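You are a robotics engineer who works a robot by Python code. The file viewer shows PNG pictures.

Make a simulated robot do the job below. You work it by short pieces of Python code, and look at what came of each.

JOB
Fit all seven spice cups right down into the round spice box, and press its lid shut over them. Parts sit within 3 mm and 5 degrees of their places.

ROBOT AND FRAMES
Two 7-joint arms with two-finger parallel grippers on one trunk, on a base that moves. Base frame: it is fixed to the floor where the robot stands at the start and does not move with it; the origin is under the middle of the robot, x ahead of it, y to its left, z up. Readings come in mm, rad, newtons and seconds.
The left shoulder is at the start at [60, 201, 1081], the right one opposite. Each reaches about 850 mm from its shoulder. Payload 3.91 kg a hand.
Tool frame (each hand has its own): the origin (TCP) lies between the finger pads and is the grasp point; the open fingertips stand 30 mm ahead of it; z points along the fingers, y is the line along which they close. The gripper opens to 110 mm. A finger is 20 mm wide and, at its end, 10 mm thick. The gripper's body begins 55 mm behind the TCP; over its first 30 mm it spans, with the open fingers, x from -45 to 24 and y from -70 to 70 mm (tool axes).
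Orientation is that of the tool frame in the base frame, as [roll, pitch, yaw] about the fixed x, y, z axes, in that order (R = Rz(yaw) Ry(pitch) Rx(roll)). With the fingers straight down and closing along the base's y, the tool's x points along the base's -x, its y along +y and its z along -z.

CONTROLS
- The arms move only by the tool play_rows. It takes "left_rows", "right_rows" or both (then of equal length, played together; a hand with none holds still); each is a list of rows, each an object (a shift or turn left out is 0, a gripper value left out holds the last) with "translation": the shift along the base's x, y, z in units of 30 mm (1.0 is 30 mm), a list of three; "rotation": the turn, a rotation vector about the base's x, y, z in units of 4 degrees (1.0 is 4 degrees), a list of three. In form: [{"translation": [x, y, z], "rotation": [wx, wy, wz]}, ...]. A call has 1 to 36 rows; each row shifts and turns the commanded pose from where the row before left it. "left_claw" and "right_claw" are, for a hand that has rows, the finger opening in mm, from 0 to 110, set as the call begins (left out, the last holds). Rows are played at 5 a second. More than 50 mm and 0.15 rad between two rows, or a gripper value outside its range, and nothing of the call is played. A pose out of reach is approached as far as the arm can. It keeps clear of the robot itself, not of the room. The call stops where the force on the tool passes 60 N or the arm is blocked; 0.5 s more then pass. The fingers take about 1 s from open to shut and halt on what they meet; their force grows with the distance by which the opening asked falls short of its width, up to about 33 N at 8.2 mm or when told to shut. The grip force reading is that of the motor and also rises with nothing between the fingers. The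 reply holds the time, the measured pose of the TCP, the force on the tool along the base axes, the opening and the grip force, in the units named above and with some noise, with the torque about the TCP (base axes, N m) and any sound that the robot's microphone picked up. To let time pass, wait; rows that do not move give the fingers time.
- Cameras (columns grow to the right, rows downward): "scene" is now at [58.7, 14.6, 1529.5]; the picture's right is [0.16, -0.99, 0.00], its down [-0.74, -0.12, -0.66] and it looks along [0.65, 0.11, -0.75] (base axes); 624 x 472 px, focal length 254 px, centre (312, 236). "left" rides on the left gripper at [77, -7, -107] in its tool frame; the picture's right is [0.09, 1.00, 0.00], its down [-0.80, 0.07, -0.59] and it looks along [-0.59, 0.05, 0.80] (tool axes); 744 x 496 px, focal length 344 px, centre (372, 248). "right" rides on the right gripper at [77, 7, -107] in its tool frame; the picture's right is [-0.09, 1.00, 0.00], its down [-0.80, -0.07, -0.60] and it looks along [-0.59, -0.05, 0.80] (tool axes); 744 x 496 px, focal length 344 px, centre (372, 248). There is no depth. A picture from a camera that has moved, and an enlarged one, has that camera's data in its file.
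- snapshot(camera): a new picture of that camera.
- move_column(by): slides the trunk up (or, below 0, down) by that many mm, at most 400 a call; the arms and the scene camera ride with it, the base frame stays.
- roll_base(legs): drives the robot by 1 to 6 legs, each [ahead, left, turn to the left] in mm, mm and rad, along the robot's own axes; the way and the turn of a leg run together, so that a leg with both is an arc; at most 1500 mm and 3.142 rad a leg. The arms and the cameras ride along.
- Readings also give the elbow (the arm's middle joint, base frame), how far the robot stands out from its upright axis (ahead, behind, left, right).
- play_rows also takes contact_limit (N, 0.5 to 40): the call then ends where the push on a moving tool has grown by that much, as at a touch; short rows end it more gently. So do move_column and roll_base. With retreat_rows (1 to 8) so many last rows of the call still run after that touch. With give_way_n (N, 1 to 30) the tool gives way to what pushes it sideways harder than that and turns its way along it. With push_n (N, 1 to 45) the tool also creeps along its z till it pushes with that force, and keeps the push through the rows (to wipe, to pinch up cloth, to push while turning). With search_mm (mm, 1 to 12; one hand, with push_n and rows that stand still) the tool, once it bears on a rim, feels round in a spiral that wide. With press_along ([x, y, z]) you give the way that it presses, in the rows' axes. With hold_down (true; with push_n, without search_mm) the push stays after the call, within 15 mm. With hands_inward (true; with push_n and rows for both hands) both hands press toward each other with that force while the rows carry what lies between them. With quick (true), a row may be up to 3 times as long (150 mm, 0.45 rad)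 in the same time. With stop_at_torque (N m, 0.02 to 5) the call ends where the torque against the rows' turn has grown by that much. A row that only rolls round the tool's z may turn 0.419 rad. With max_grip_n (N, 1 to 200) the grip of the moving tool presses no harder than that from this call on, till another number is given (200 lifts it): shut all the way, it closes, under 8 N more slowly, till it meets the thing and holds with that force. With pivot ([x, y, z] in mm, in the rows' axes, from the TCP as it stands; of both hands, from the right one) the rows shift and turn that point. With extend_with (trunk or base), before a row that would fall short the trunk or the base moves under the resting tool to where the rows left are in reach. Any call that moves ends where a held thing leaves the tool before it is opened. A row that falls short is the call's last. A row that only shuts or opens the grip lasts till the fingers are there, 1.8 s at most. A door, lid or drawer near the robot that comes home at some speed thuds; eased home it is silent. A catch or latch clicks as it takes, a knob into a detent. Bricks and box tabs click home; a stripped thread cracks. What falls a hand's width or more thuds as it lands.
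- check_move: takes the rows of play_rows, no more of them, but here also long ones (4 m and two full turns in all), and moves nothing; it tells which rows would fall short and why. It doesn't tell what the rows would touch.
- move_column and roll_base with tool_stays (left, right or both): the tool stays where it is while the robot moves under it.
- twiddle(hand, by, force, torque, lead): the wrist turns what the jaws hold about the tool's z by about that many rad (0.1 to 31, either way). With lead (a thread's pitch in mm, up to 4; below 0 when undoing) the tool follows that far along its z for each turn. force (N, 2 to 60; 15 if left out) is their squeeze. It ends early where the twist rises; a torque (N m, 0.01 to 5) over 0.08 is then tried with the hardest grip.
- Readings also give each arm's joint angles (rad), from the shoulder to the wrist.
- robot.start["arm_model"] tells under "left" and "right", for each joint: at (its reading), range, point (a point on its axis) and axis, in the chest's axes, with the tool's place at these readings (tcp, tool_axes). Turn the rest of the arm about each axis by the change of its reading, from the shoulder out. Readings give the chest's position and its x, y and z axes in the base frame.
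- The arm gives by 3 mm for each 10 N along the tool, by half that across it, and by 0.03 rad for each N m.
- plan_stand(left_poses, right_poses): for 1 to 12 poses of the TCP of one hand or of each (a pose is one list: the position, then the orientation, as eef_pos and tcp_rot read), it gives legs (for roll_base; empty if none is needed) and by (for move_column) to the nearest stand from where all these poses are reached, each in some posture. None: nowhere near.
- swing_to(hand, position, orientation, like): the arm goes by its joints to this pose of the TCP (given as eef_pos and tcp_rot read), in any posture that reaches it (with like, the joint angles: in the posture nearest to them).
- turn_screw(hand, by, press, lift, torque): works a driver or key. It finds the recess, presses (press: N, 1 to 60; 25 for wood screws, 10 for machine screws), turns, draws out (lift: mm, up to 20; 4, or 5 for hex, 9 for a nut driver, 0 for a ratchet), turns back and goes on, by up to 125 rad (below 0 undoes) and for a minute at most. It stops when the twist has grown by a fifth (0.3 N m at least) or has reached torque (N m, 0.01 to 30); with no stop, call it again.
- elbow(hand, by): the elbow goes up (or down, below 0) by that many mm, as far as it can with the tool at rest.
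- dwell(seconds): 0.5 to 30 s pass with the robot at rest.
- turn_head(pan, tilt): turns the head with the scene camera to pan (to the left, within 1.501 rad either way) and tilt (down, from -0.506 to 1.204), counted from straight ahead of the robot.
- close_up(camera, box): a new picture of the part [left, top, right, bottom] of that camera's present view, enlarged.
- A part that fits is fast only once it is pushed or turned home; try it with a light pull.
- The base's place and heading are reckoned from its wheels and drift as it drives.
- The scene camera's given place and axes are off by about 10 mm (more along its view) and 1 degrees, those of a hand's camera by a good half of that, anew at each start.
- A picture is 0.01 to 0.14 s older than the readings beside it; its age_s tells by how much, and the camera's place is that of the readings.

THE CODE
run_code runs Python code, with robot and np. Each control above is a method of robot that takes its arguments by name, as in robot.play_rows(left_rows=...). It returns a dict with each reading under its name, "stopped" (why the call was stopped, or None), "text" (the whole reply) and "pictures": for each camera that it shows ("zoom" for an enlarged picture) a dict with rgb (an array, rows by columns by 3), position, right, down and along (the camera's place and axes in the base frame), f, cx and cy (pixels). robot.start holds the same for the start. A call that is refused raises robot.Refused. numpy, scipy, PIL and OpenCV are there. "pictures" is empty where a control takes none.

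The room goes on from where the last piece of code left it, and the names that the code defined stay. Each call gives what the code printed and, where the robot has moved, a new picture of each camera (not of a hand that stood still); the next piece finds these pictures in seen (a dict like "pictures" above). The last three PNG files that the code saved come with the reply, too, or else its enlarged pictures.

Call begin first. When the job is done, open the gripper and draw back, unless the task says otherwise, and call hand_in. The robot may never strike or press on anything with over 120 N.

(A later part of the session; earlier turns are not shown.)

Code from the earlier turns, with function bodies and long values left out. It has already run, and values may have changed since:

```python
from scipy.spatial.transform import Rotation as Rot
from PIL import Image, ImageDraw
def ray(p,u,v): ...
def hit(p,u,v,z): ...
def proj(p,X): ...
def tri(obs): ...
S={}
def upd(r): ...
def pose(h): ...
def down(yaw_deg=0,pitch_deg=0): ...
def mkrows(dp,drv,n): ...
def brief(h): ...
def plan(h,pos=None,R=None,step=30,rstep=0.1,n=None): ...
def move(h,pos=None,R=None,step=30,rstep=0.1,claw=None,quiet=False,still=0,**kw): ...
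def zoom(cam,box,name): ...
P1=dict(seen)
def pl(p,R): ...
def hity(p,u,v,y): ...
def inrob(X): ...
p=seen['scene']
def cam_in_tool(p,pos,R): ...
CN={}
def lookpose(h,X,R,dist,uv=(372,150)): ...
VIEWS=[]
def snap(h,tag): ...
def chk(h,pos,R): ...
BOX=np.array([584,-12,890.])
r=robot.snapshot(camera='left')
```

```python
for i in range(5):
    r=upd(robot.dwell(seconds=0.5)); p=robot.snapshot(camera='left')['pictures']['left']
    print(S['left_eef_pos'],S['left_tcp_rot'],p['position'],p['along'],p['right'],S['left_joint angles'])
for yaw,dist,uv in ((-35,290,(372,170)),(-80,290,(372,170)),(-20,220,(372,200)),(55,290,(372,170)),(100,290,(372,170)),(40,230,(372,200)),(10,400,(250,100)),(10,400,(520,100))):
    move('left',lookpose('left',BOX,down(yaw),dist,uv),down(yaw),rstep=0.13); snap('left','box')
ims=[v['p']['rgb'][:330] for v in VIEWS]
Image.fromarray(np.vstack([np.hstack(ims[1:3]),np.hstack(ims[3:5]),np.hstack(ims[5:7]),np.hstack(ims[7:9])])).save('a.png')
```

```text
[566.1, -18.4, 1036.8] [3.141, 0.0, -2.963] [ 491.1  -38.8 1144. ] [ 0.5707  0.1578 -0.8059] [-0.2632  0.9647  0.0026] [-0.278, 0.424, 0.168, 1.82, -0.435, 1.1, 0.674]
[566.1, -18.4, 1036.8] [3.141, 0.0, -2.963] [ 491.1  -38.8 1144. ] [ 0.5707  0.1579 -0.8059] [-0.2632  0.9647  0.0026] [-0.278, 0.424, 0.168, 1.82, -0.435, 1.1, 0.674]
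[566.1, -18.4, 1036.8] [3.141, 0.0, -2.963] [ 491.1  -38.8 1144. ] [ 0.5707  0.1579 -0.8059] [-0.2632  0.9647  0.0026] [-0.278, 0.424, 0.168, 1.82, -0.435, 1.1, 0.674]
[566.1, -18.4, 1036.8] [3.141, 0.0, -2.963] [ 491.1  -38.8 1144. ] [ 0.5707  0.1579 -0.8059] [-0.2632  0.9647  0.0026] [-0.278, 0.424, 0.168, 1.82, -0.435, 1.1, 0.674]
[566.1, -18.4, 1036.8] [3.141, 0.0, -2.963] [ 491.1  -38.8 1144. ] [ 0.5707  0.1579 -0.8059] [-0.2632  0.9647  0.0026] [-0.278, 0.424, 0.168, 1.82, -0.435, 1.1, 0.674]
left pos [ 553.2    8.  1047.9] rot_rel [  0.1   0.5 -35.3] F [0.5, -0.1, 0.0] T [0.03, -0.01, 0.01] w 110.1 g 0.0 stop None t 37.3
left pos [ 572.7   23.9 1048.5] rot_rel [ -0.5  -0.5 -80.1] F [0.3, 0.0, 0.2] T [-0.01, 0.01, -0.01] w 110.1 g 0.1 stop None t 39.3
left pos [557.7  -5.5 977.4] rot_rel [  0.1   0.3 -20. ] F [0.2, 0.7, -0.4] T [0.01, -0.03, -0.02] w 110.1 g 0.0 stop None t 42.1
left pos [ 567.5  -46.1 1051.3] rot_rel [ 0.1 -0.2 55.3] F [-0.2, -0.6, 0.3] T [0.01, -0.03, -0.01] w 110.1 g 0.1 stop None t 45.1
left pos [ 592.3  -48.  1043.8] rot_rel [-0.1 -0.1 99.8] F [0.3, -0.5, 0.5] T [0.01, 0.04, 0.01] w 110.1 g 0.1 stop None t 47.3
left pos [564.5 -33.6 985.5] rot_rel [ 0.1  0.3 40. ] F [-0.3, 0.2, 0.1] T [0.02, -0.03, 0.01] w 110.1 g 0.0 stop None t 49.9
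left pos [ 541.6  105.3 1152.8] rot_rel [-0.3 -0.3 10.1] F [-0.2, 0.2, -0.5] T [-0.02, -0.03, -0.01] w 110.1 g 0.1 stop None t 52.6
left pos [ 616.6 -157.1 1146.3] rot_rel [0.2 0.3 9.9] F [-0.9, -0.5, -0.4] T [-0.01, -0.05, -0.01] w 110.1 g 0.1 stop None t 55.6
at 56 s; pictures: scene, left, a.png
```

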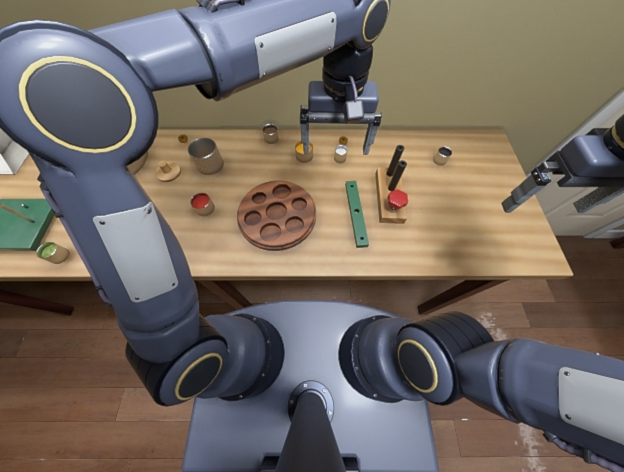

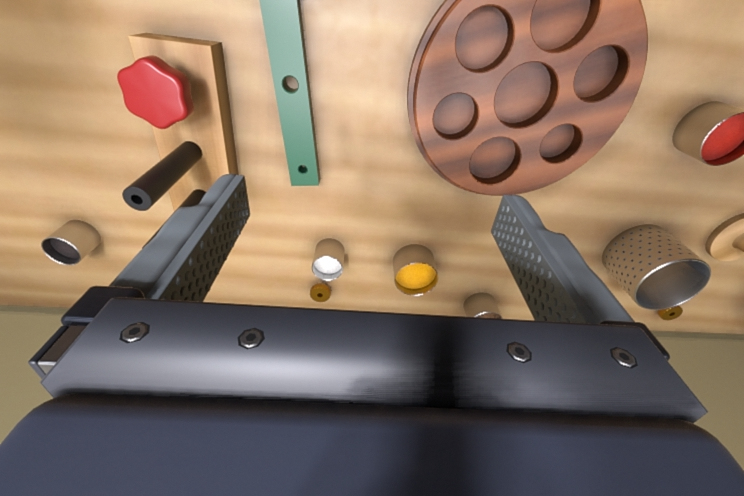

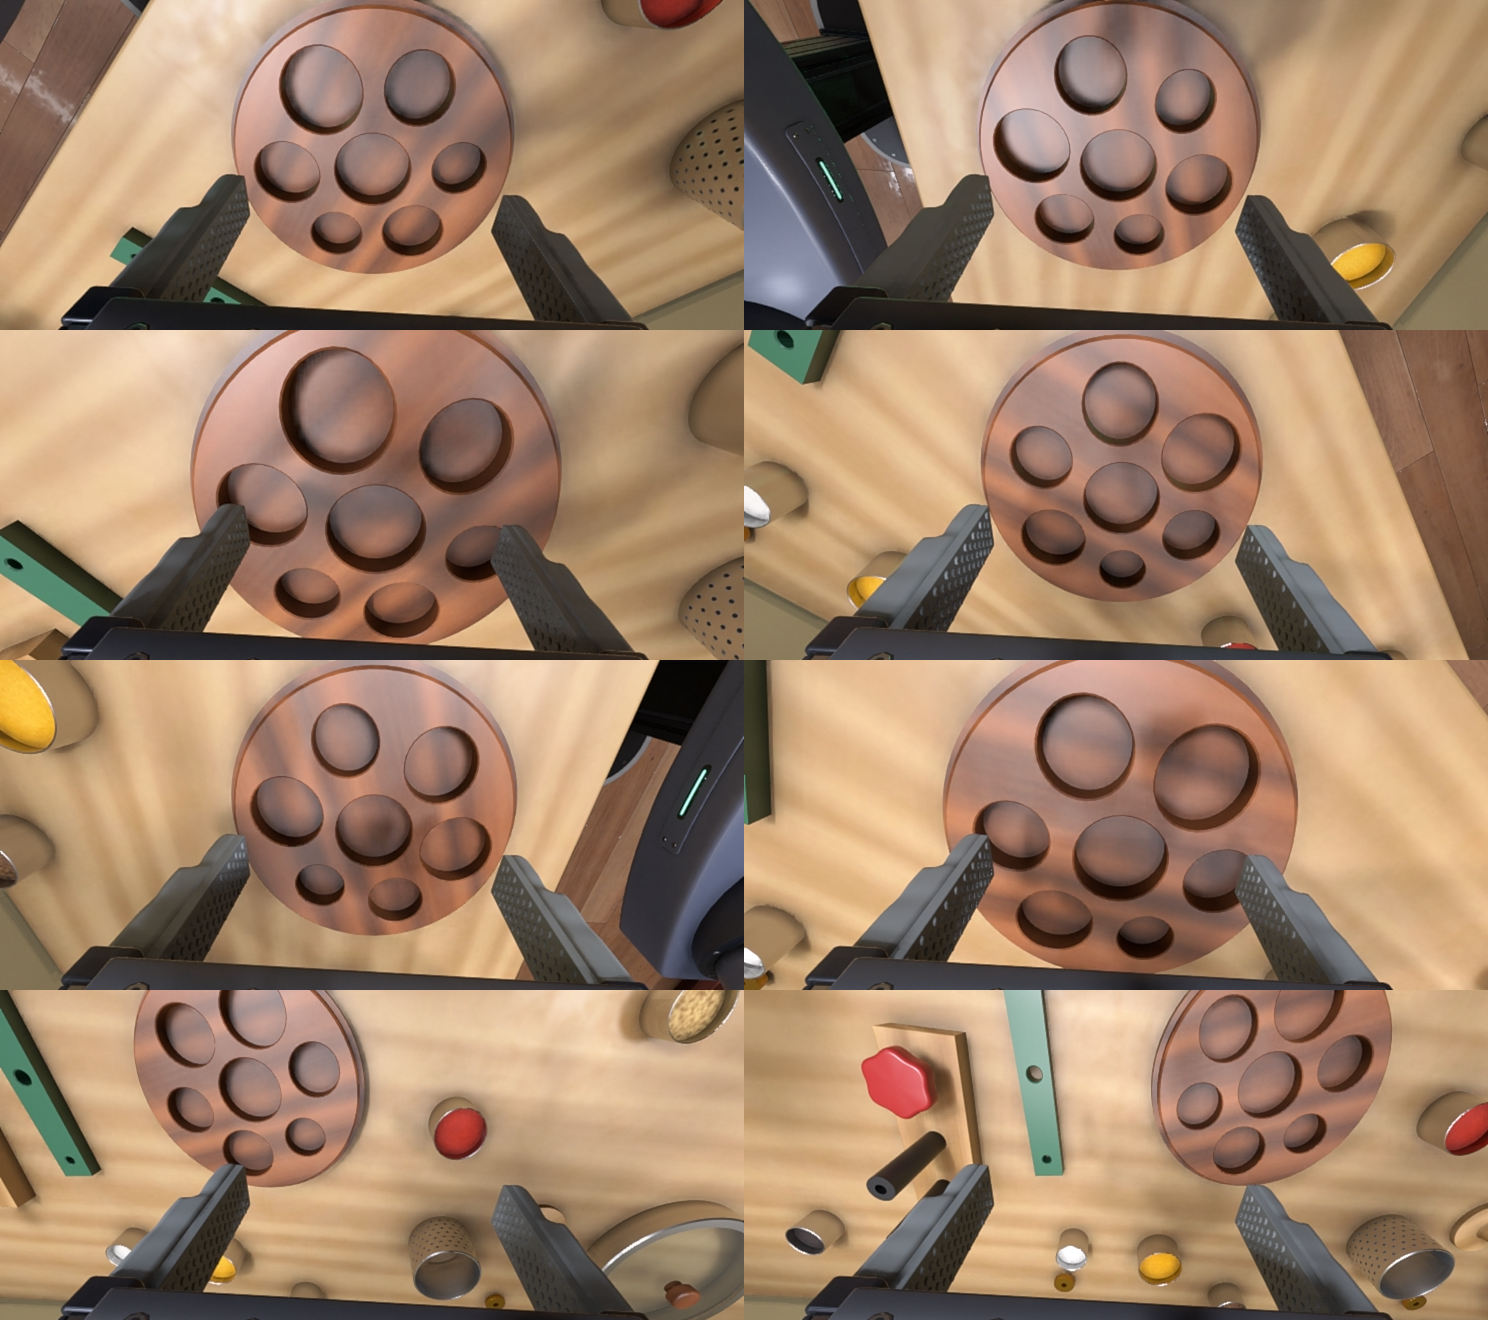

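```python
for v in VIEWS:
    t,Rc=cam_in_tool(v['p'],v['pos'],v['R']); print(np.round(t,1),np.round((Rot.from_matrix(Rc)*CN['left'][1].inv()).as_rotvec(degrees=True),2))
# pocket centres by eye: view0, view1(-35), view4 (55)
c0=[(377,150),(405,46),(471,125),(437,208),(358,227),(292,175),(303,80)]
c1=[(373,168),(321,89),(420,87),(459,167),(412,230),(336,233),(287,171)]
c4=[(1121-744,497-330),(1201-744,452-330),(1191-744,535-330),(1122-744,569-330),(1053-744,537-330),(1041-744,456-330),(1120-744,404-330)]
PK=[]
for a,b,c in zip(c0,c1,c4):
    X,e=tri([(VIEWS[0]['p'],*a),(VIEWS[1]['p'],*b),(VIEWS[4]['p'],*c)]); print(np.round(X,1),e); PK.append(X)
```

```text
[  77.2   -6.6 -107.2] [-0.08  0.08 -0.03]
[  78.9   -7.5 -106.7] [-0.03 -0.2  -0.16]
[  78.9   -5.3 -107.2] [-0.04 -0.14 -0.29]
[  77.9   -6.5 -106.6] [ 0.13 -0.06 -0.11]
[  76.9   -6.  -103.8] [-0.04 -0.07 -0.02]
[  77.3   -8.2 -106. ] [-0.02 -0.18  0.05]
[  77.1   -5.2 -106.9] [-0.09 -0.1  -0.14]
[  78.1   -6.9 -106.3] [-0.05 -0.03 -0.09]
[  76.4   -5.9 -106. ] [-0.01 -0.18 -0.08]
[583.2  -9.6 886.2] [array([-0.6,  0.6]), array([-0.6, -1.2]), array([-0.4,  0.7])]
[511.9 -11.4 887.1] [array([-1.5,  1.2]), array([-0.6, -1.6]), array([0. , 0.8])]
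[546.1  50.7 889.4] [array([-1. ,  0.6]), array([-0.5, -1.4]), array([-0.2,  0.7])]
[616.4  52.2 890.2] [array([-0.7,  0.1]), array([-0.2, -0.9]), array([-0.2,  0.7])]
[652.6  -7.8 889.8] [array([-0.9,  0. ]), array([ 0.1, -0.6]), array([0.1, 0.7])]
[619.2 -69.8 890.1] [array([-1. ,  0.7]), array([-0.6, -1.4]), array([-0.3,  1.1])]
[549.1 -71.5 888.7] [array([-0.7,  1.5]), array([-0.6, -1.1]), array([0.1, 0.3])]
at 56 s; pictures: none, as the robot has not moved
```

```python
from scipy.optimize import least_squares
from scipy.ndimage import map_coordinates, gaussian_filter
def campose(p): return np.array(p['position'],float), Rot.from_matrix(np.stack([p['right'],p['down'],p['along']],1))
def mkp(p,pos,Rc):
    M=Rc.as_matrix(); q=dict(p); q.update(position=pos,right=M[:,0],down=M[:,1],along=M[:,2]); return q
def corr(p,c):   # c: 3 shift in camera axes (mm), 3 rot in camera axes (rad)
    pos,Rc=campose(p); return mkp(p,pos+Rc.apply(c[:3]),Rc*Rot.from_rotvec(c[3:6]))
def circ(c,r,z,a): return np.stack([c[0]+r*np.cos(a),c[1]+r*np.sin(a),np.full(len(a),z)],1)
MASK={}
def mkmask(h):
    m=Image.new('L',(744,496),255); d=ImageDraw.Draw(m)
    if h=='left':
        d.polygon([(0,380),(55,310),(85,280),(108,280),(172,203),(195,200),(218,170),(250,172),(255,215),(212,298),(532,315),(486,232),(500,190),(526,192),(550,226),(572,230),(634,316),(660,322),(744,410),(744,496),(0,496)],fill=0)
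    else:
        d.polygon([(0,420),(70,385),(110,315),(132,312),(185,235),(205,228),(228,195),(254,194),(267,235),(228,316),(535,294),(490,215),(497,174),(526,172),(552,204),(572,205),(638,284),(660,290),(744,400),(744,496),(0,496)],fill=0)
    return np.array(m)>0
MASK['left']=mkmask('left');MASK['right']=mkmask('right')
def gray(p): return gaussian_filter(p['rgb'].astype(float)@[.5,.35,.15],0.6)
def edges(p,G,c,r,z,rng,h,sign=1,n=72,thr=4):
    a=np.linspace(0,2*np.pi,n,endpoint=False)
    x=proj(p,circ(c,r,z,a)); t=proj(p,circ(c,r,z,a+0.01))-x
    nr=np.stack([t[:,1],-t[:,0]],1); nr/=np.linalg.norm(nr,axis=1)[:,None]
    o=proj(p,circ(c,r+.5,z,a))-x; nr*=np.sign((nr*o).sum(1))[:,None]
    s=np.arange(-rng,rng+.01,.25); out=[]
    for xi,ni in zip(x,nr):
        P_=xi+s[:,None]*ni
        if P_.min()<2 or P_[:,0].max()>G.shape[1]-3 or P_[:,1].max()>G.shape[0]-3: continue
        if h and not MASK[h][P_[:,1].astype(int),P_[:,0].astype(int)].all(): continue
        f=lambda Q: map_coordinates(G,[Q[:,1]-.5,Q[:,0]-.5],order=1)
        g=(f(P_+.5*ni)-f(P_-.5*ni)); g=g*sign if sign else np.abs(g)
        k=np.argmax(g)
        if g[k]<thr or k==0 or k==len(s)-1: continue
        w=np.clip(g[max(0,k-3):k+4]-.6*g[k],0,None); out.append(xi+ni*(w@s[max(0,k-3):k+4])/w.sum())
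    return np.array(out).reshape(-1,2)
def backp(p,uv,z):
    d=p['along']+np.outer((uv[:,0]-p['cx'])/p['f'],p['right'])+np.outer((uv[:,1]-p['cy'])/p['f'],p['down'])
    return p['position']+d*((z-p['position'][2])/d[:,2])[:,None]
def draw(p,circles,sc=2,box=None,pts=None):
    im=Image.fromarray(p['rgb']).resize((p['rgb'].shape[1]*sc,p['rgb'].shape[0]*sc),Image.BICUBIC); d=ImageDraw.Draw(im)
    for c,r,z in circles:
        for q in proj(p,circ(c,r,z,np.linspace(0,2*np.pi,60,endpoint=False)))*sc: d.ellipse([q[0]-.7,q[1]-.7,q[0]+.7,q[1]+.7],fill=(0,255,0))
    if pts is not None:
        for q in pts*sc: d.point([q[0],q[1]],fill=(0,0,255))
    if box: im=im.crop([b*sc for b in box])
    return im
R0=[28,29,24,20,25,21.5,26]
pk=np.array([[X[0],X[1],r] for X,r in zip(PK,R0)]); zt=889.
BV=[v for v in VIEWS if v['tag']=='box']
for v in BV: v['G']=gray(v['p']); v['c']=np.zeros(6)
mount=np.zeros(6)
def fitbox(BV,pk,zt,mount,h,rngs=(7,4,2.5,2),sp=0.7,sr=0.0015,fixpk=False):
    for rng in rngs:
        E=[[edges(corr(v['p'],mount+v['c']),v['G'],k[:2],k[2],zt,rng,h) for k in pk] for v in BV]
        def res(x):
            m=x[:6];z=x[6];K=x[7:28].reshape(7,3);out=[m[:3]/5,m[3:]/0.01]
            for i,v in enumerate(BV):
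                c=x[28+6*i:34+6*i];p=corr(v['p'],m+c)
                out+= [c[:3]/sp,c[3:]/sr]
                for k,e in zip(K,E[i]):
                    if len(e):
                        d=(np.linalg.norm(backp(p,e,z)[:,:2]-k[:2],axis=1)-k[2])/0.35
                        out.append(np.sign(d)*np.sqrt(2*np.log1p(d*d/2))*0.5)
            return np.concatenate(out)
        x0=np.concatenate([mount,[zt],pk.ravel()]+[v['c'] for v in BV])
        s=least_squares(res,x0,x_scale=np.concatenate([[1,1,1,.003,.003,.003],np.ones(22)]+[[1,1,1,.003,.003,.003]]*len(BV)),max_nfev=15)
        x=s.x;mount=x[:6];zt=x[6];pk=x[7:28].reshape(7,3)
        for i,v in enumerate(BV): v['c']=x[28+6*i:34+6*i]
        print(rng,'cost',round(s.cost),len(s.fun))
    return pk,zt,mount,E
pk,zt,mount,E=fitbox(BV,pk,zt,mount,'left')
print(np.round(pk,2),zt,np.round(mount[:3],2),np.degrees(mount[3:]))
for v in BV: print(np.round(v['c'][:3],2),np.round(np.degrees(v['c'][3:]),2))
draw(corr(BV[3]['p'],mount+BV[3]['c']),[(k[:2],k[2],zt) for k in pk],3,[170,0,580,320]).save('a.png')
```

```text
7 cost 282 4215
4 cost 312 4402
2.5 cost 312 4415
2 cost 310 4415
[[583.44 -10.39  30.42]
 [515.9  -11.87  28.98]
 [548.48  47.68  24.49]
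 [616.23  49.16  21.3 ]
 [651.11  -8.98  27.11]
 [618.56 -68.37  22.79]
 [550.91 -69.76  26.04]] 898.8932553423589 [-1.55  1.04  0.97] [-0.23873398  0.0098731   0.25942036]
[-0.24 -0.02  0.95] [-0.   -0.03 -0.05]
[ 0.36 -0.1   0.31] [ 0.01 -0.    0.01]
[-0.7  -0.58  0.91] [ 0.01 -0.06  0.03]
[ 0.85  0.19 -0.19] [-0.1   0.03 -0.01]
[-0.05  0.58 -0.55] [ 0.02 -0.02  0.14]
[ 0.17  0.81 -0.87] [-0.07  0.05 -0.02]
[-0.59 -0.47 -0.78] [ 0.04 -0.03 -0.11]
[-0.42 -0.15  0.04] [ 0.02  0.01 -0.01]
[ 0.58 -0.24  0.2 ] [0.06 0.05 0.03]
at 56 s; pictures: a.png
```

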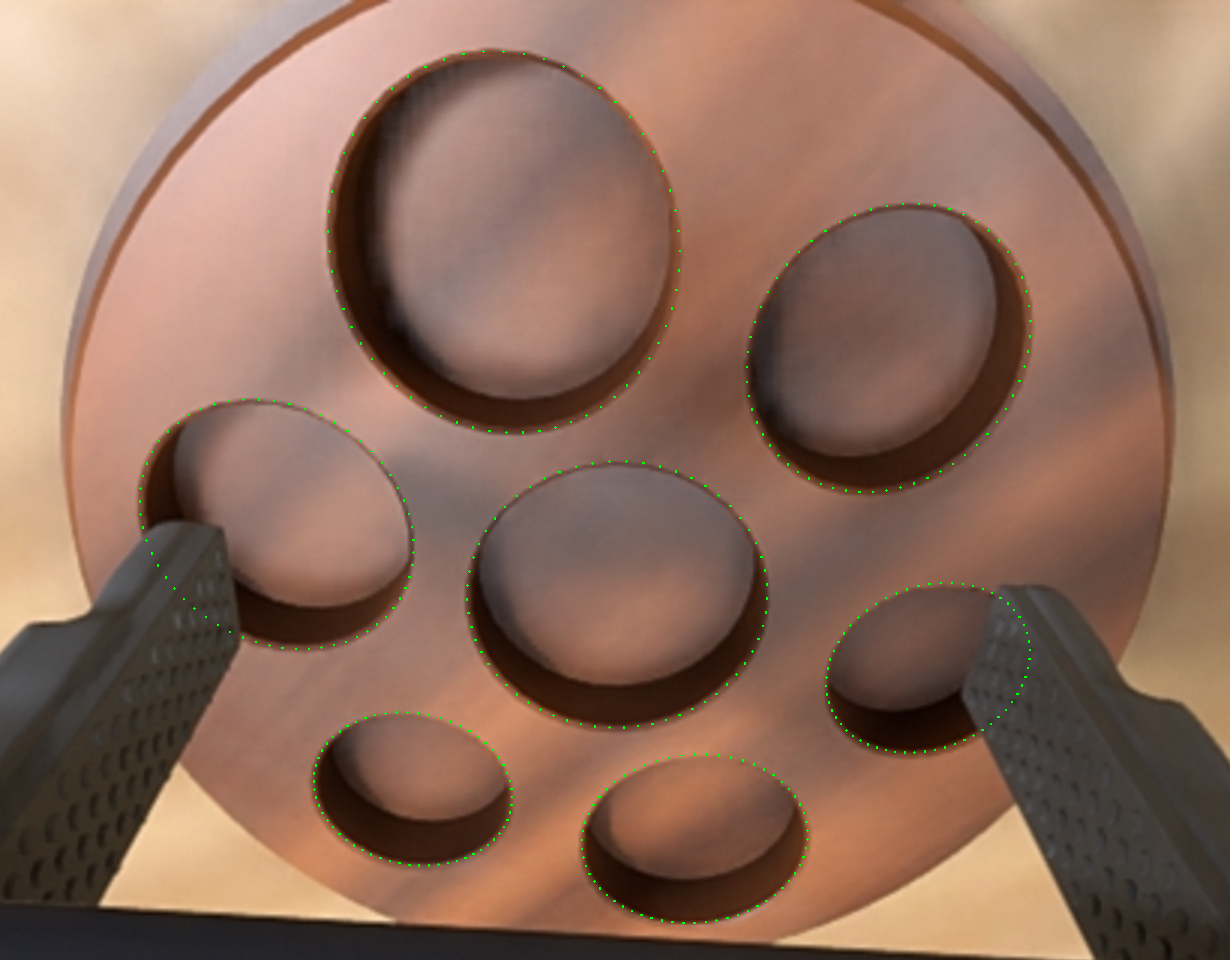

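```python
MOUNT={'left':mount.copy()}; PKW=pk.copy(); ZT=zt
for v in BV:
    q=corr(v['p'],mount+v['c']); t,Rc=cam_in_tool(q,v['pos'],v['R']); print(np.round(t,1))
CUP=dict(brown=[892,83],yellow=[831,-46],white=[840,-165],black=[889,-490],red=[574,206],beige=[420,363],green=[355,538])
cand=[('yw',[835,-105,910],down(10,-10),230,(372,200)),('yw',[835,-105,910],down(-15,-15),200,(372,200)),('brown',[892,83,910],down(10,-25),220,(372,200)),('brown',[870,30,910],down(25,-20),260,(372,230))]
for tag,X,R_,d,uv in cand:
    pos=lookpose('left',X,R_,d,uv); print(tag,np.round(pos),chk('left',pos,R_))
```

```text
[  75.1   -8.2 -106.3]
[  77.3   -8.6 -106.2]
[  77.2   -7.4 -105.9]
[  76.4   -7.1 -106.7]
[  75.2   -7.5 -104.4]
[  75.6   -9.4 -107. ]
[  76.4   -7.3 -107.1]
[  76.6   -8.7 -106. ]
[  75.    -6.7 -105.6]
yw [ 789. -117.  998.] every row is in reach
yw [801. -98. 972.] every row is in reach
brown [833.  69. 977.] every row is in reach
brown [783. -17. 991.] every row is in reach
at 56 s; pictures: scene
```

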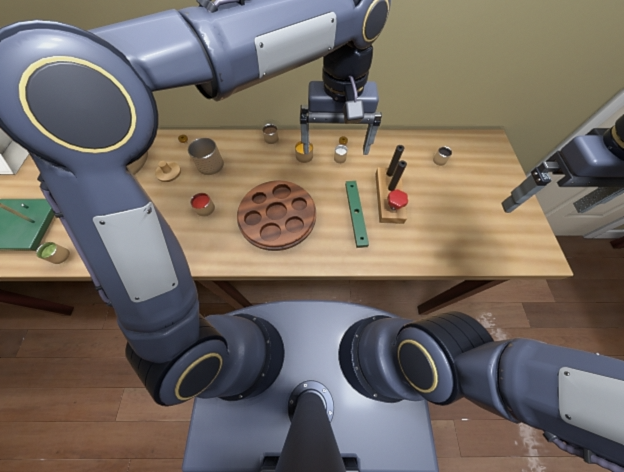

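```python
n0=len(VIEWS)
cand=[('yw',[835,-105,910],down(10,-10),240,(372,200)),('yw',[835,-90,910],down(-15,-15),230,(372,200)),('brown',[870,30,910],down(25,-20),270,(372,230)),('brown',[892,83,910],down(10,-25),240,(372,200))]
for tag,X,R_,d,uv in cand:
    move('left',lookpose('left',X,R_,d,uv),R_); snap('left',tag)
ims=[v['p']['rgb'][:330] for v in VIEWS[n0:]]
Image.fromarray(np.vstack([np.hstack(ims[0:2]),np.hstack(ims[2:4])])).save('a.png')
print(S['chest position'])
```

```text
left pos [ 783.1 -119.6 1005. ] rot_rel [  0.9 -10.   10. ] F [-0.2, -0.1, -0.8] T [0.02, 0.02, -0.01] w 110.1 g 0.1 stop None t 58.3
left pos [781.1 -77.4 993.2] rot_rel [ -1.7 -14.8 -15. ] F [0.3, 0.5, -0.2] T [0.03, 0.0, 0.0] w 110.1 g 0.0 stop None t 60.3
left pos [775.2 -22.4 996.6] rot_rel [  4.4 -19.9  25. ] F [-0.3, 0.4, 0.6] T [-0.04, -0.02, 0.01] w 110.1 g 0.0 stop None t 63.0
left pos [818.2  67.5 989.1] rot_rel [  2.1 -24.8   9.7] F [0.2, 0.9, -0.3] T [-0.01, 0.01, 0.0] w 110.1 g 0.0 stop None t 64.8
[180.6, -187.3, 1081.9]
at 65 s; pictures: scene, left, a.png
```

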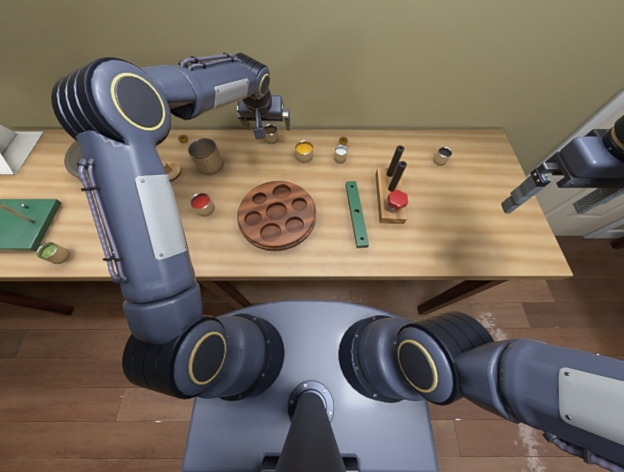

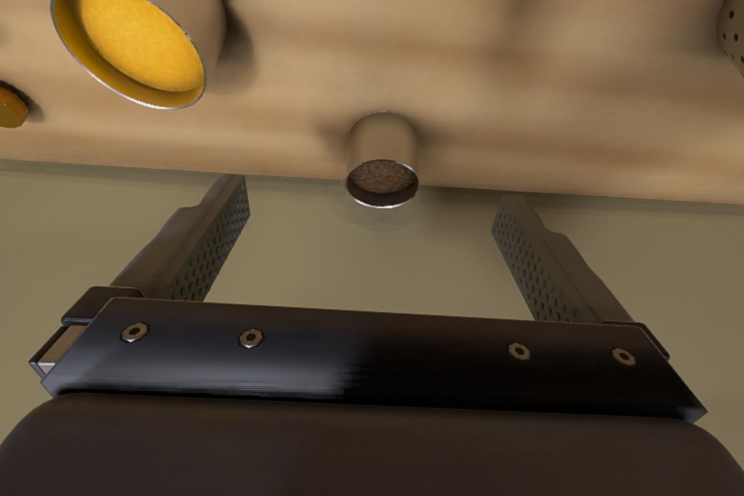

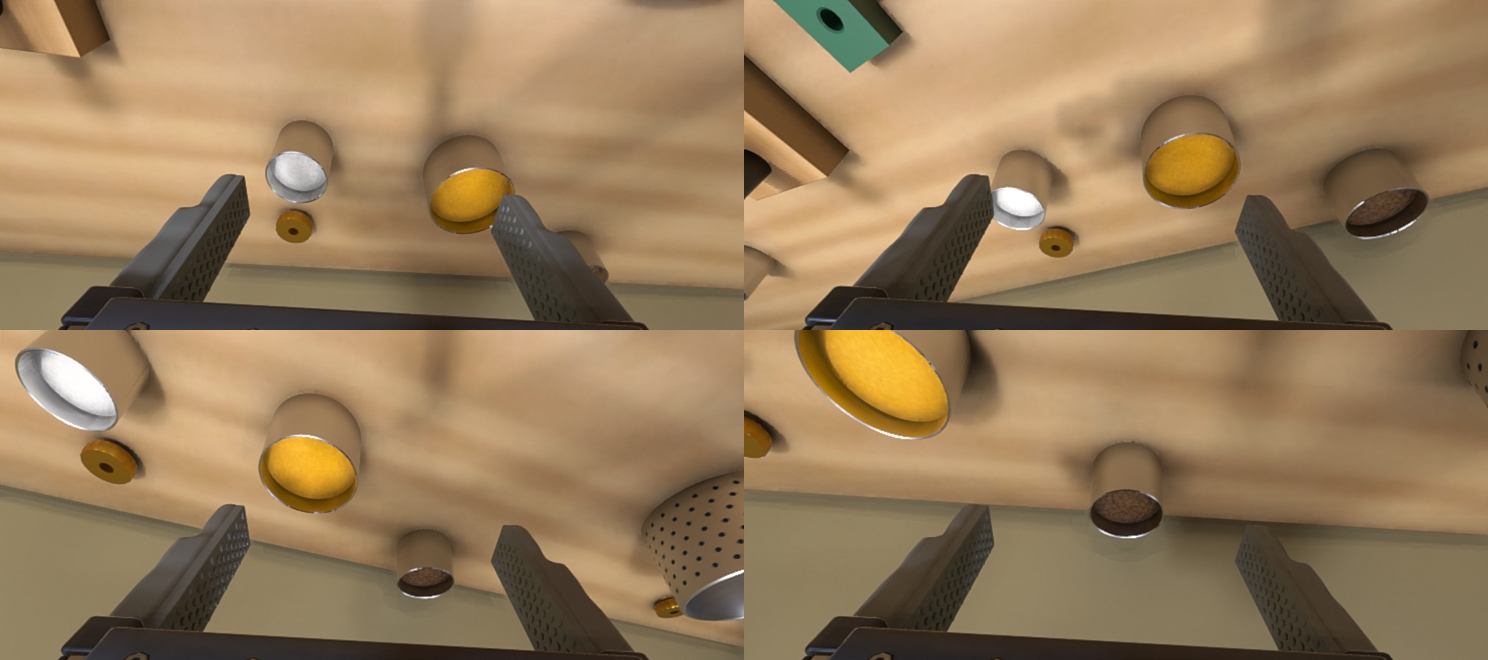

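```python
def cp(v): return corr(v['p'],MOUNT[v['h']]+v.get('c',np.zeros(6)))
V=VIEWS[n0:]
init={}
init['white']=tri([(cp(V[0]),296,177),(cp(V[1]),1018-744,208),(cp(V[2]),66,388-330)])
init['yellow']=tri([(cp(V[0]),472,200),(cp(V[1]),1191-744,170),(cp(V[2]),308,474-330)])
init['brown']=tri([(cp(V[1]),1386-744,212),(cp(V[2]),425,582-330),(cp(V[3]),382,184)])
print(init)
def edgesC(p,c,r,z,rng,h,n=72,thr=8):
    # colour edges, the outermost strong one
    I=p.get('_I')
    if I is None: I=gaussian_filter(p['rgb'].astype(float),(0.6,0.6,0))
    a=np.linspace(0,2*np.pi,n,endpoint=False)
    x=proj(p,circ(c,r,z,a)); t=proj(p,circ(c,r,z,a+0.01))-x
    nr=np.stack([t[:,1],-t[:,0]],1); nr/=np.linalg.norm(nr,axis=1)[:,None]
    o=proj(p,circ(c,r+.5,z,a))-x; nr*=np.sign((nr*o).sum(1))[:,None]
    s=np.arange(-rng,rng+.01,.25); out=[]
    for xi,ni in zip(x,nr):
        P_=xi+s[:,None]*ni
        if P_.min()<2 or P_[:,0].max()>I.shape[1]-3 or P_[:,1].max()>I.shape[0]-3: continue
        if h is not None:
            M=MASK[h] if isinstance(h,str) else h
            if not M[P_[:,1].astype(int),P_[:,0].astype(int)].all(): continue
        f=lambda Q: np.stack([map_coordinates(I[...,k],[Q[:,1]-.5,Q[:,0]-.5],order=1) for k in range(3)],1)
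        g=np.linalg.norm(f(P_+.5*ni)-f(P_-.5*ni),axis=1)
        if g.max()<thr: continue
        w=np.clip(g-.5*g.max(),0,None); out.append(xi+ni*(w@s)/w.sum())
    return np.array(out).reshape(-1,2)
def fitcup(vs,c,r,z,fixz=False,fixr=False,rngs=(8,5,3,2.5)):
    x=np.array([c[0],c[1],r,z],float); ps=[cp(v) for v in vs]
    for p in ps: p['_I']=gaussian_filter(p['rgb'].astype(float),(0.6,0.6,0))
    off=np.zeros((len(vs),3))
    for rng in rngs:
        E=[edgesC(p,x[:2]+o[:2],x[2],x[3]+o[2],rng,v.get('mask',v['h'])) for p,v,o in zip(ps,vs,off)]
        def res(y):
            out=[y[4:]/0.6,[(y[3]-z)*(100 if fixz else 0.01),(y[2]-r)*(100 if fixr else 0.01)]]
            for i,(p,e) in enumerate(zip(ps,E)):
                o=y[4+3*i:7+3*i]
                if len(e):
                    d=(np.linalg.norm(backp(p,e,y[3]+o[2])[:,:2]-y[:2]-o[:2],axis=1)-y[2])/0.4
                    out.append(np.sign(d)*np.sqrt(2*np.log1p(d*d/2))*0.5)
            return np.concatenate(out)
        s=least_squares(res,np.concatenate([x,off.ravel()])); x=s.x[:4]; off=s.x[4:].reshape(-1,3)
    return x,off,[len(e) for e in E]
def cupsheet(items,name,sc=4):
    tiles=[]
    for v,x in items:
        p=cp(v); u=proj(p,[x[0],x[1],x[3]-10]); b=[int(u[0]-80),int(u[1]-70),int(u[0]-80)+160,int(u[1]-70)+140]
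        tiles.append(np.array(draw(p,[(x[:2],x[2],x[3]),(x[:2],x[2],TZ)],sc,b).resize((480,420))))
    while len(tiles)%3: tiles.append(tiles[0]*0)
    Image.fromarray(np.vstack([np.hstack(tiles[i:i+3]) for i in range(0,len(tiles),3)])).save(name)
TZ=876
FIT={};items=[]
for n,r,idx in (('white',20,(0,1,2)),('yellow',29,(0,1,2)),('brown',23,(1,2,3))):
    X=init[n][0]; vs=[V[i] for i in idx]
    x,off,ne=fitcup(vs,X,r,X[2]); FIT[n]=x; print(n,np.round(x,2),np.round(off,1).tolist(),ne)
    items+=[(v,x+[o[0],o[1],0,o[2]]) for v,o in zip(vs,off)]
cupsheet(items,'a.png')
```

```text
{'white': (array([ 831.81160866, -159.57713558,  912.00596289]), [array([-0.3, -0.6]), array([-2.2,  0.8]), array([4.9, 1.8])]), 'yellow': (array([817.73887654, -43.46525217, 914.0870779 ]), [array([-0.4, -0.8]), array([-2.2,  2.3]), array([3.4, 0. ])]), 'brown': (array([877.15412588,  85.13416824, 911.82095225]), [array([-3.5,  2. ]), array([2.2, 0.1]), array([ 0.5, -0.8])])}
white [ 830.76 -158.64   19.24  915.53] [[0.4, -0.0, 0.1], [-0.7, 0.2, -0.5], [0.3, -0.1, 0.3]] [72, 51, 72]
yellow [819.1  -43.47  27.71 916.9 ] [[0.3, 0.2, 0.4], [-0.9, 0.6, -0.4], [0.5, -0.7, -0.1]] [56, 72, 72]
brown [877.61  85.23  23.19 913.01] [[-0.8, 0.7, 0.1], [0.6, -0.7, -0.3], [0.2, -0.0, 0.2]] [72, 72, 72]
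at 65 s; pictures: a.png
```

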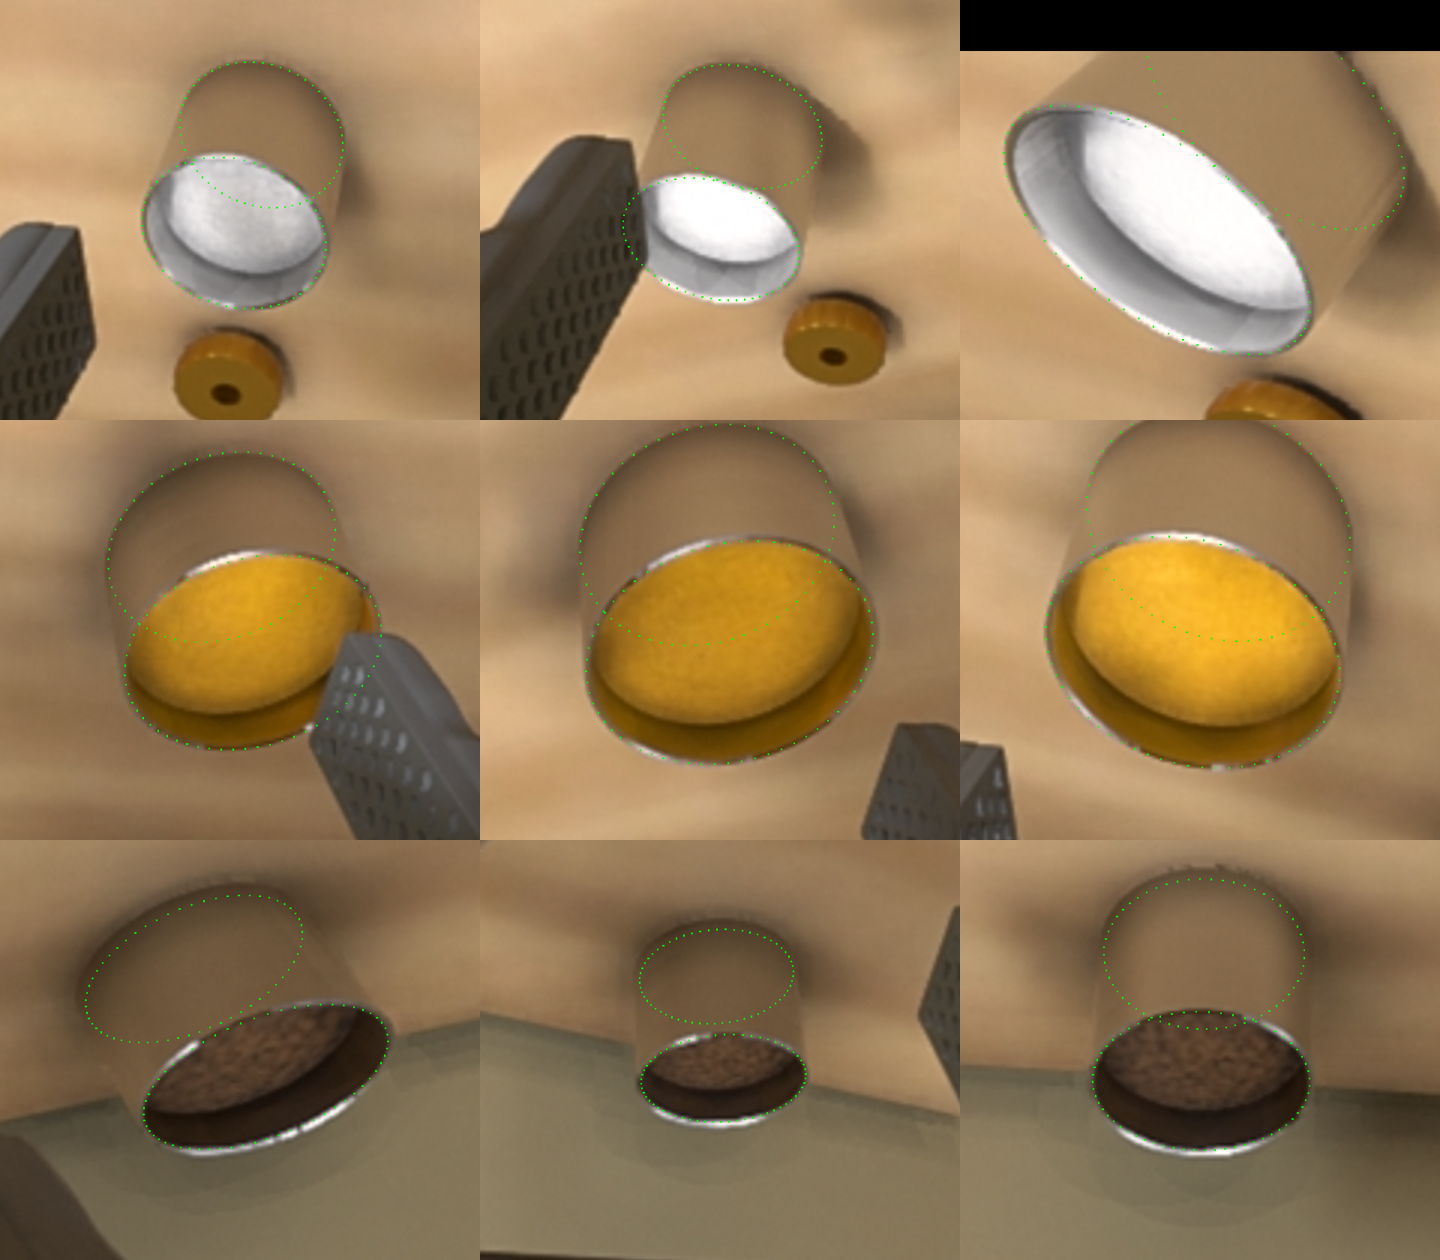

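```python
move('left',[700,90,1060],down(10))
n1=len(VIEWS)
cand=[('red',[570,206,915],down(10),190,(372,200)),('red',[570,206,915],down(70),190,(372,200)),('beige',[412,359,915],down(70),190,(372,200)),('beige',[412,359,915],down(10),190,(372,200)),('green',[346,528,915],down(10),220,(372,200)),('green',[346,528,915],down(70),220,(372,200))]
for tag,X,R_,d,uv in cand:
    print(np.round(lookpose('left',X,R_,d,uv)))
p=seen['scene']
print('post on board',tri([(P1['left'],722,231),(P1['scene'],34,226)]),tri([(P1['left'],504,189),(P1['scene'],129,255)]), hit(P1['scene'],102,226,1000))
```

```text
left pos [ 700.5   89.1 1060.6] rot_rel [-0.3  0.   9.8] F [-0.2, -0.4, -0.1] T [0.01, 0.01, 0.01] w 110.1 g 0.1 stop None t 66.7
[558. 202. 975.]
[567. 194. 975.]
[409. 347. 975.]
[400. 355. 975.]
[ 320.  520. 1001.]
[ 340.  502. 1001.]
post on board (array([ 377.40340726,  789.80640319, 1055.81968888]), [array([-5.1,  4.5]), array([-2.2,  1.5])]) (array([421.60226841, 640.37449188, 906.79316591]), [array([-1.4,  3.2]), array([-0.9,  1.3])]) [ 452.79163822  688.23973192 1000.        ]
at 67 s; pictures: scene, left
```

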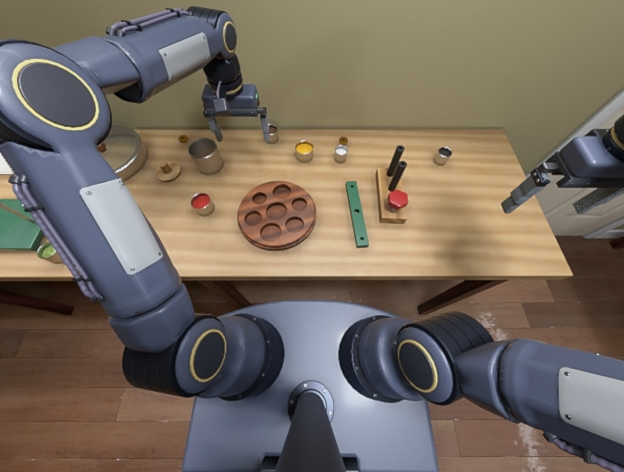

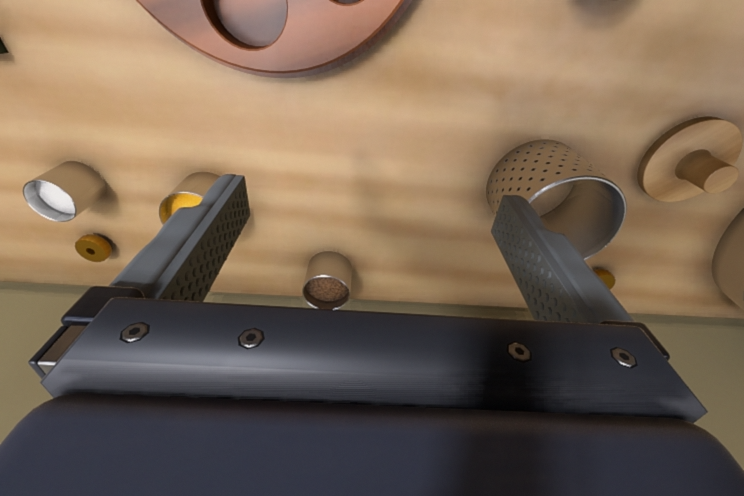

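```python
move('left',[570,200,1040],down(10))
cand=[('red',[570,206,915],down(10),190,(372,200)),('red',[570,206,915],down(70),190,(372,200)),('beige',[412,359,915],down(70),190,(372,200)),('beige',[412,359,915],down(10),190,(372,200)),('green',[346,528,915],down(30),220,(400,200)),('green',[346,528,915],down(80),210,(372,200))]
for tag,X,R_,d,uv in cand:
    r=move('left',lookpose('left',X,R_,d,uv),R_,rstep=0.13); snap('left',tag)
    if r['stopped']: break
ims=[v['p']['rgb'][:330] for v in VIEWS[n1:]]
Image.fromarray(np.vstack([np.hstack(ims[0:2]),np.hstack(ims[2:4]),np.hstack(ims[4:6])])).save('a.png')
```

```text
left pos [ 569.6  202.  1040.4] rot_rel [ 0.1 -0.1 10. ] F [-0.3, 0.6, 0.3] T [-0.03, 0.01, -0.02] w 110.1 g 0.2 stop None t 68.4
left pos [559.2 201.2 974.1] rot_rel [ 0.1  0.  10.1] F [0.8, 0.4, -0.1] T [0.02, -0.04, 0.01] w 110.1 g 0.1 stop None t 69.3
left pos [566.3 194.4 975.8] rot_rel [-0.3  0.  70.5] F [-0.1, 0.7, 0.0] T [0.01, -0.01, -0.01] w 110.1 g 0.1 stop None t 72.1
left pos [409.9 345.6 975.2] rot_rel [ 0.2  0.2 69.5] F [-0.4, 0.0, -0.1] T [-0.04, 0.01, 0.0] w 110.1 g 0.0 stop None t 74.7
left pos [400.1 355.9 974. ] rot_rel [-0.1 -0.  10. ] F [-0.3, -1.2, -0.3] T [0.0, 0.03, 0.01] w 110.1 g 0.1 stop None t 77.2
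left pos [ 334.7  494.9 1002.2] rot_rel [ 0.3  0.  30.1] F [0.2, -0.1, 0.4] T [0.01, -0.02, 0.02] w 110.1 g 0.0 stop None t 80.1
left pos [343.6 507.4 990.7] rot_rel [-0.1 -0.4 80.2] F [-0.5, -0.4, -0.5] T [-0.02, 0.03, 0.0] w 110.1 g 0.0 stop None t 82.3
at 83 s; pictures: scene, left, a.png
```

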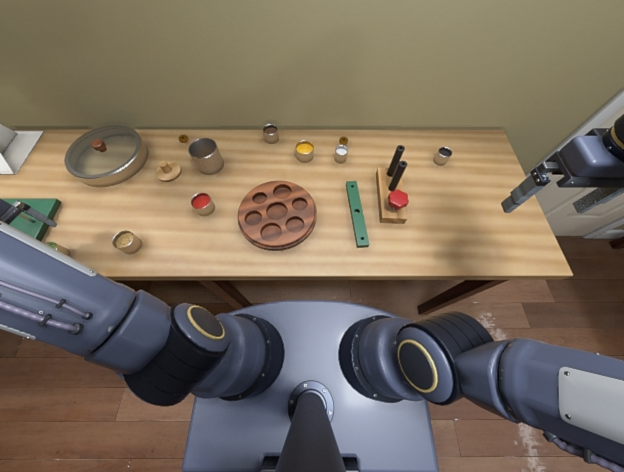

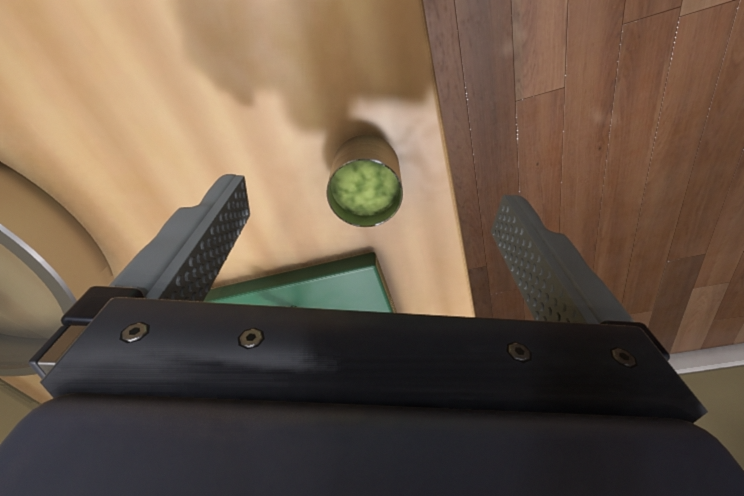

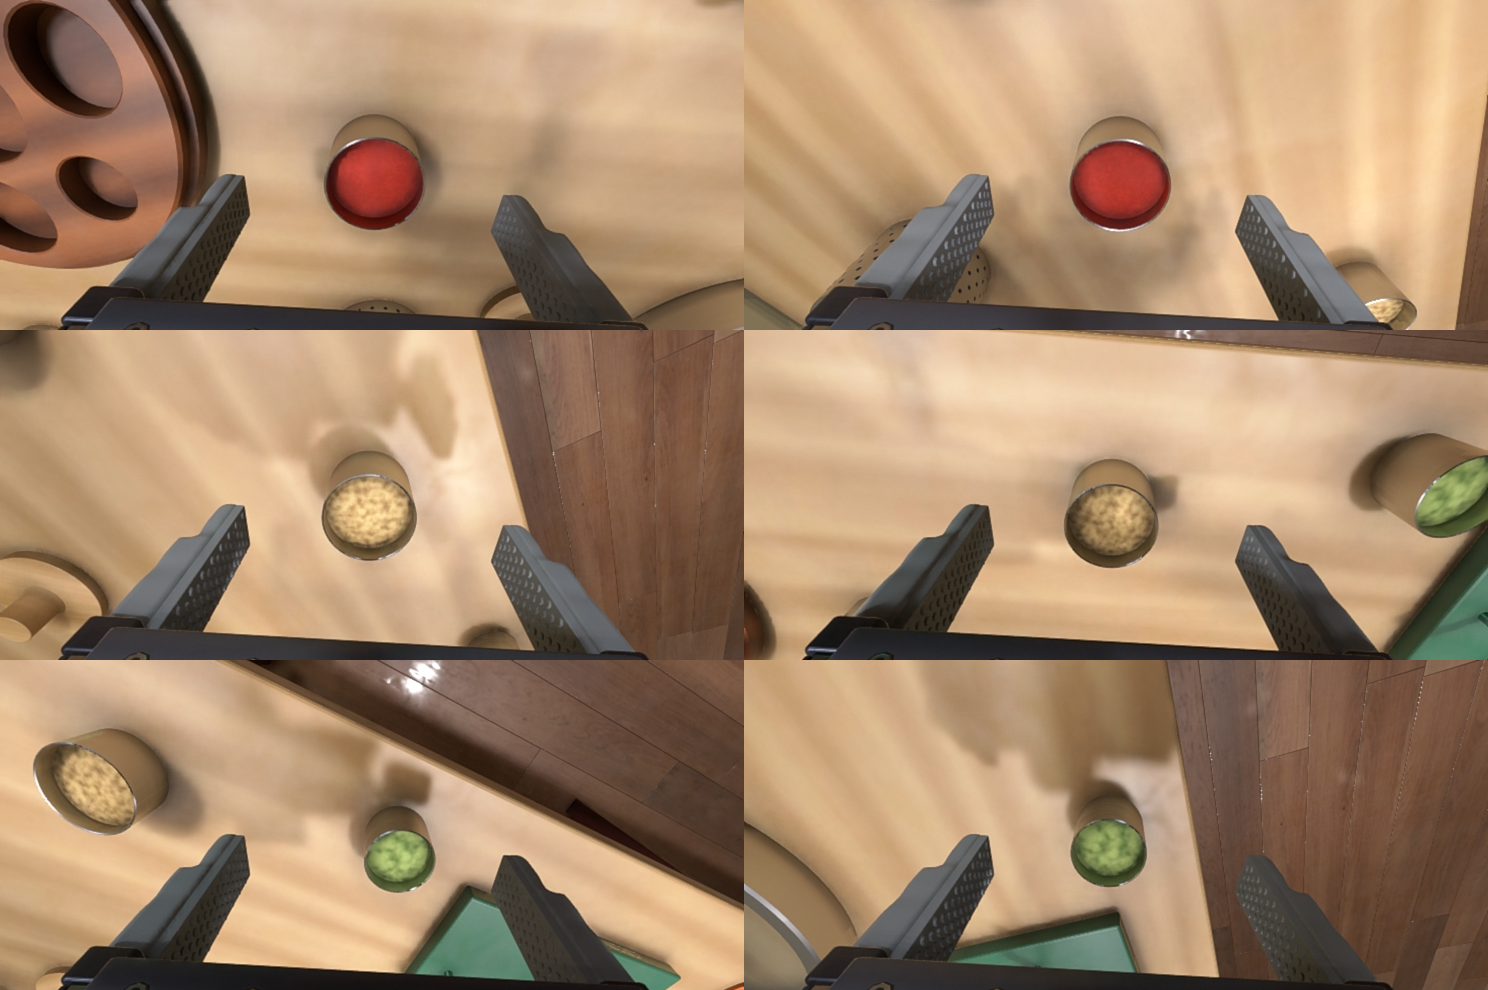

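```python
V2=VIEWS[n1:]
items=[]
for n,r,idx,uv in (('red',26,(0,1),[(374,184),(376,185)]),('beige',25,(2,3),[(369,187),(367,195)]),('green',22,(4,5),[(399,201),(365,192)])):
    X,e=tri([(cp(V2[i]),*u) for i,u in zip(idx,uv)]); vs=[V2[i] for i in idx]
    x,off,ne=fitcup(vs,X,r,X[2]); print(n,np.round(x,2),np.round(off,1).tolist(),ne)
    x,off,ne=fitcup(vs,x,x[2],915,fixz=True); FIT[n]=x; print('   ',np.round(x,2),np.round(off,1).tolist(),ne)
    items+=[(v,x+[o[0],o[1],0,o[2]]) for v,o in zip(vs,off)]
for n,r,idx in (('white',20,(0,1,2)),('yellow',29,(0,1,2)),('brown',23,(1,2,3))):
    x,off,ne=fitcup([V[i] for i in idx],FIT[n],FIT[n][2],915,fixz=True,rngs=(4,3,2.5)); FIT[n]=x; print(n,np.round(x,2))
TZ=875
cupsheet(items,'a.png')
```

```text
red [567.86 202.14  26.73 913.01] [[-0.1, 0.0, -0.1], [0.1, -0.0, 0.1]] [72, 72]
    [567.27 201.54  26.42 915.  ] [[-0.4, 0.3, -0.2], [0.4, -0.3, -0.0]] [72, 72]
beige [414.98 354.26  25.21 915.94] [[-0.1, -0.1, 0.3], [0.1, 0.1, -0.3]] [72, 72]
    [415.27 354.53  25.34 915.  ] [[-0.2, 0.0, 0.4], [0.2, -0.0, -0.3]] [72, 72]
green [351.76 527.88  22.55 913.01] [[-0.2, -0.3, -0.1], [0.2, 0.3, 0.1]] [72, 72]
    [351.3  526.98  22.32 915.  ] [[-0.5, -0.2, -0.2], [0.5, 0.2, 0.1]] [72, 72]
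white [ 831.2  -158.84   19.3   915.  ]
yellow [820.57 -42.94  28.01 915.  ]
brown [875.38  83.9   22.91 915.  ]
at 83 s; pictures: a.png
```

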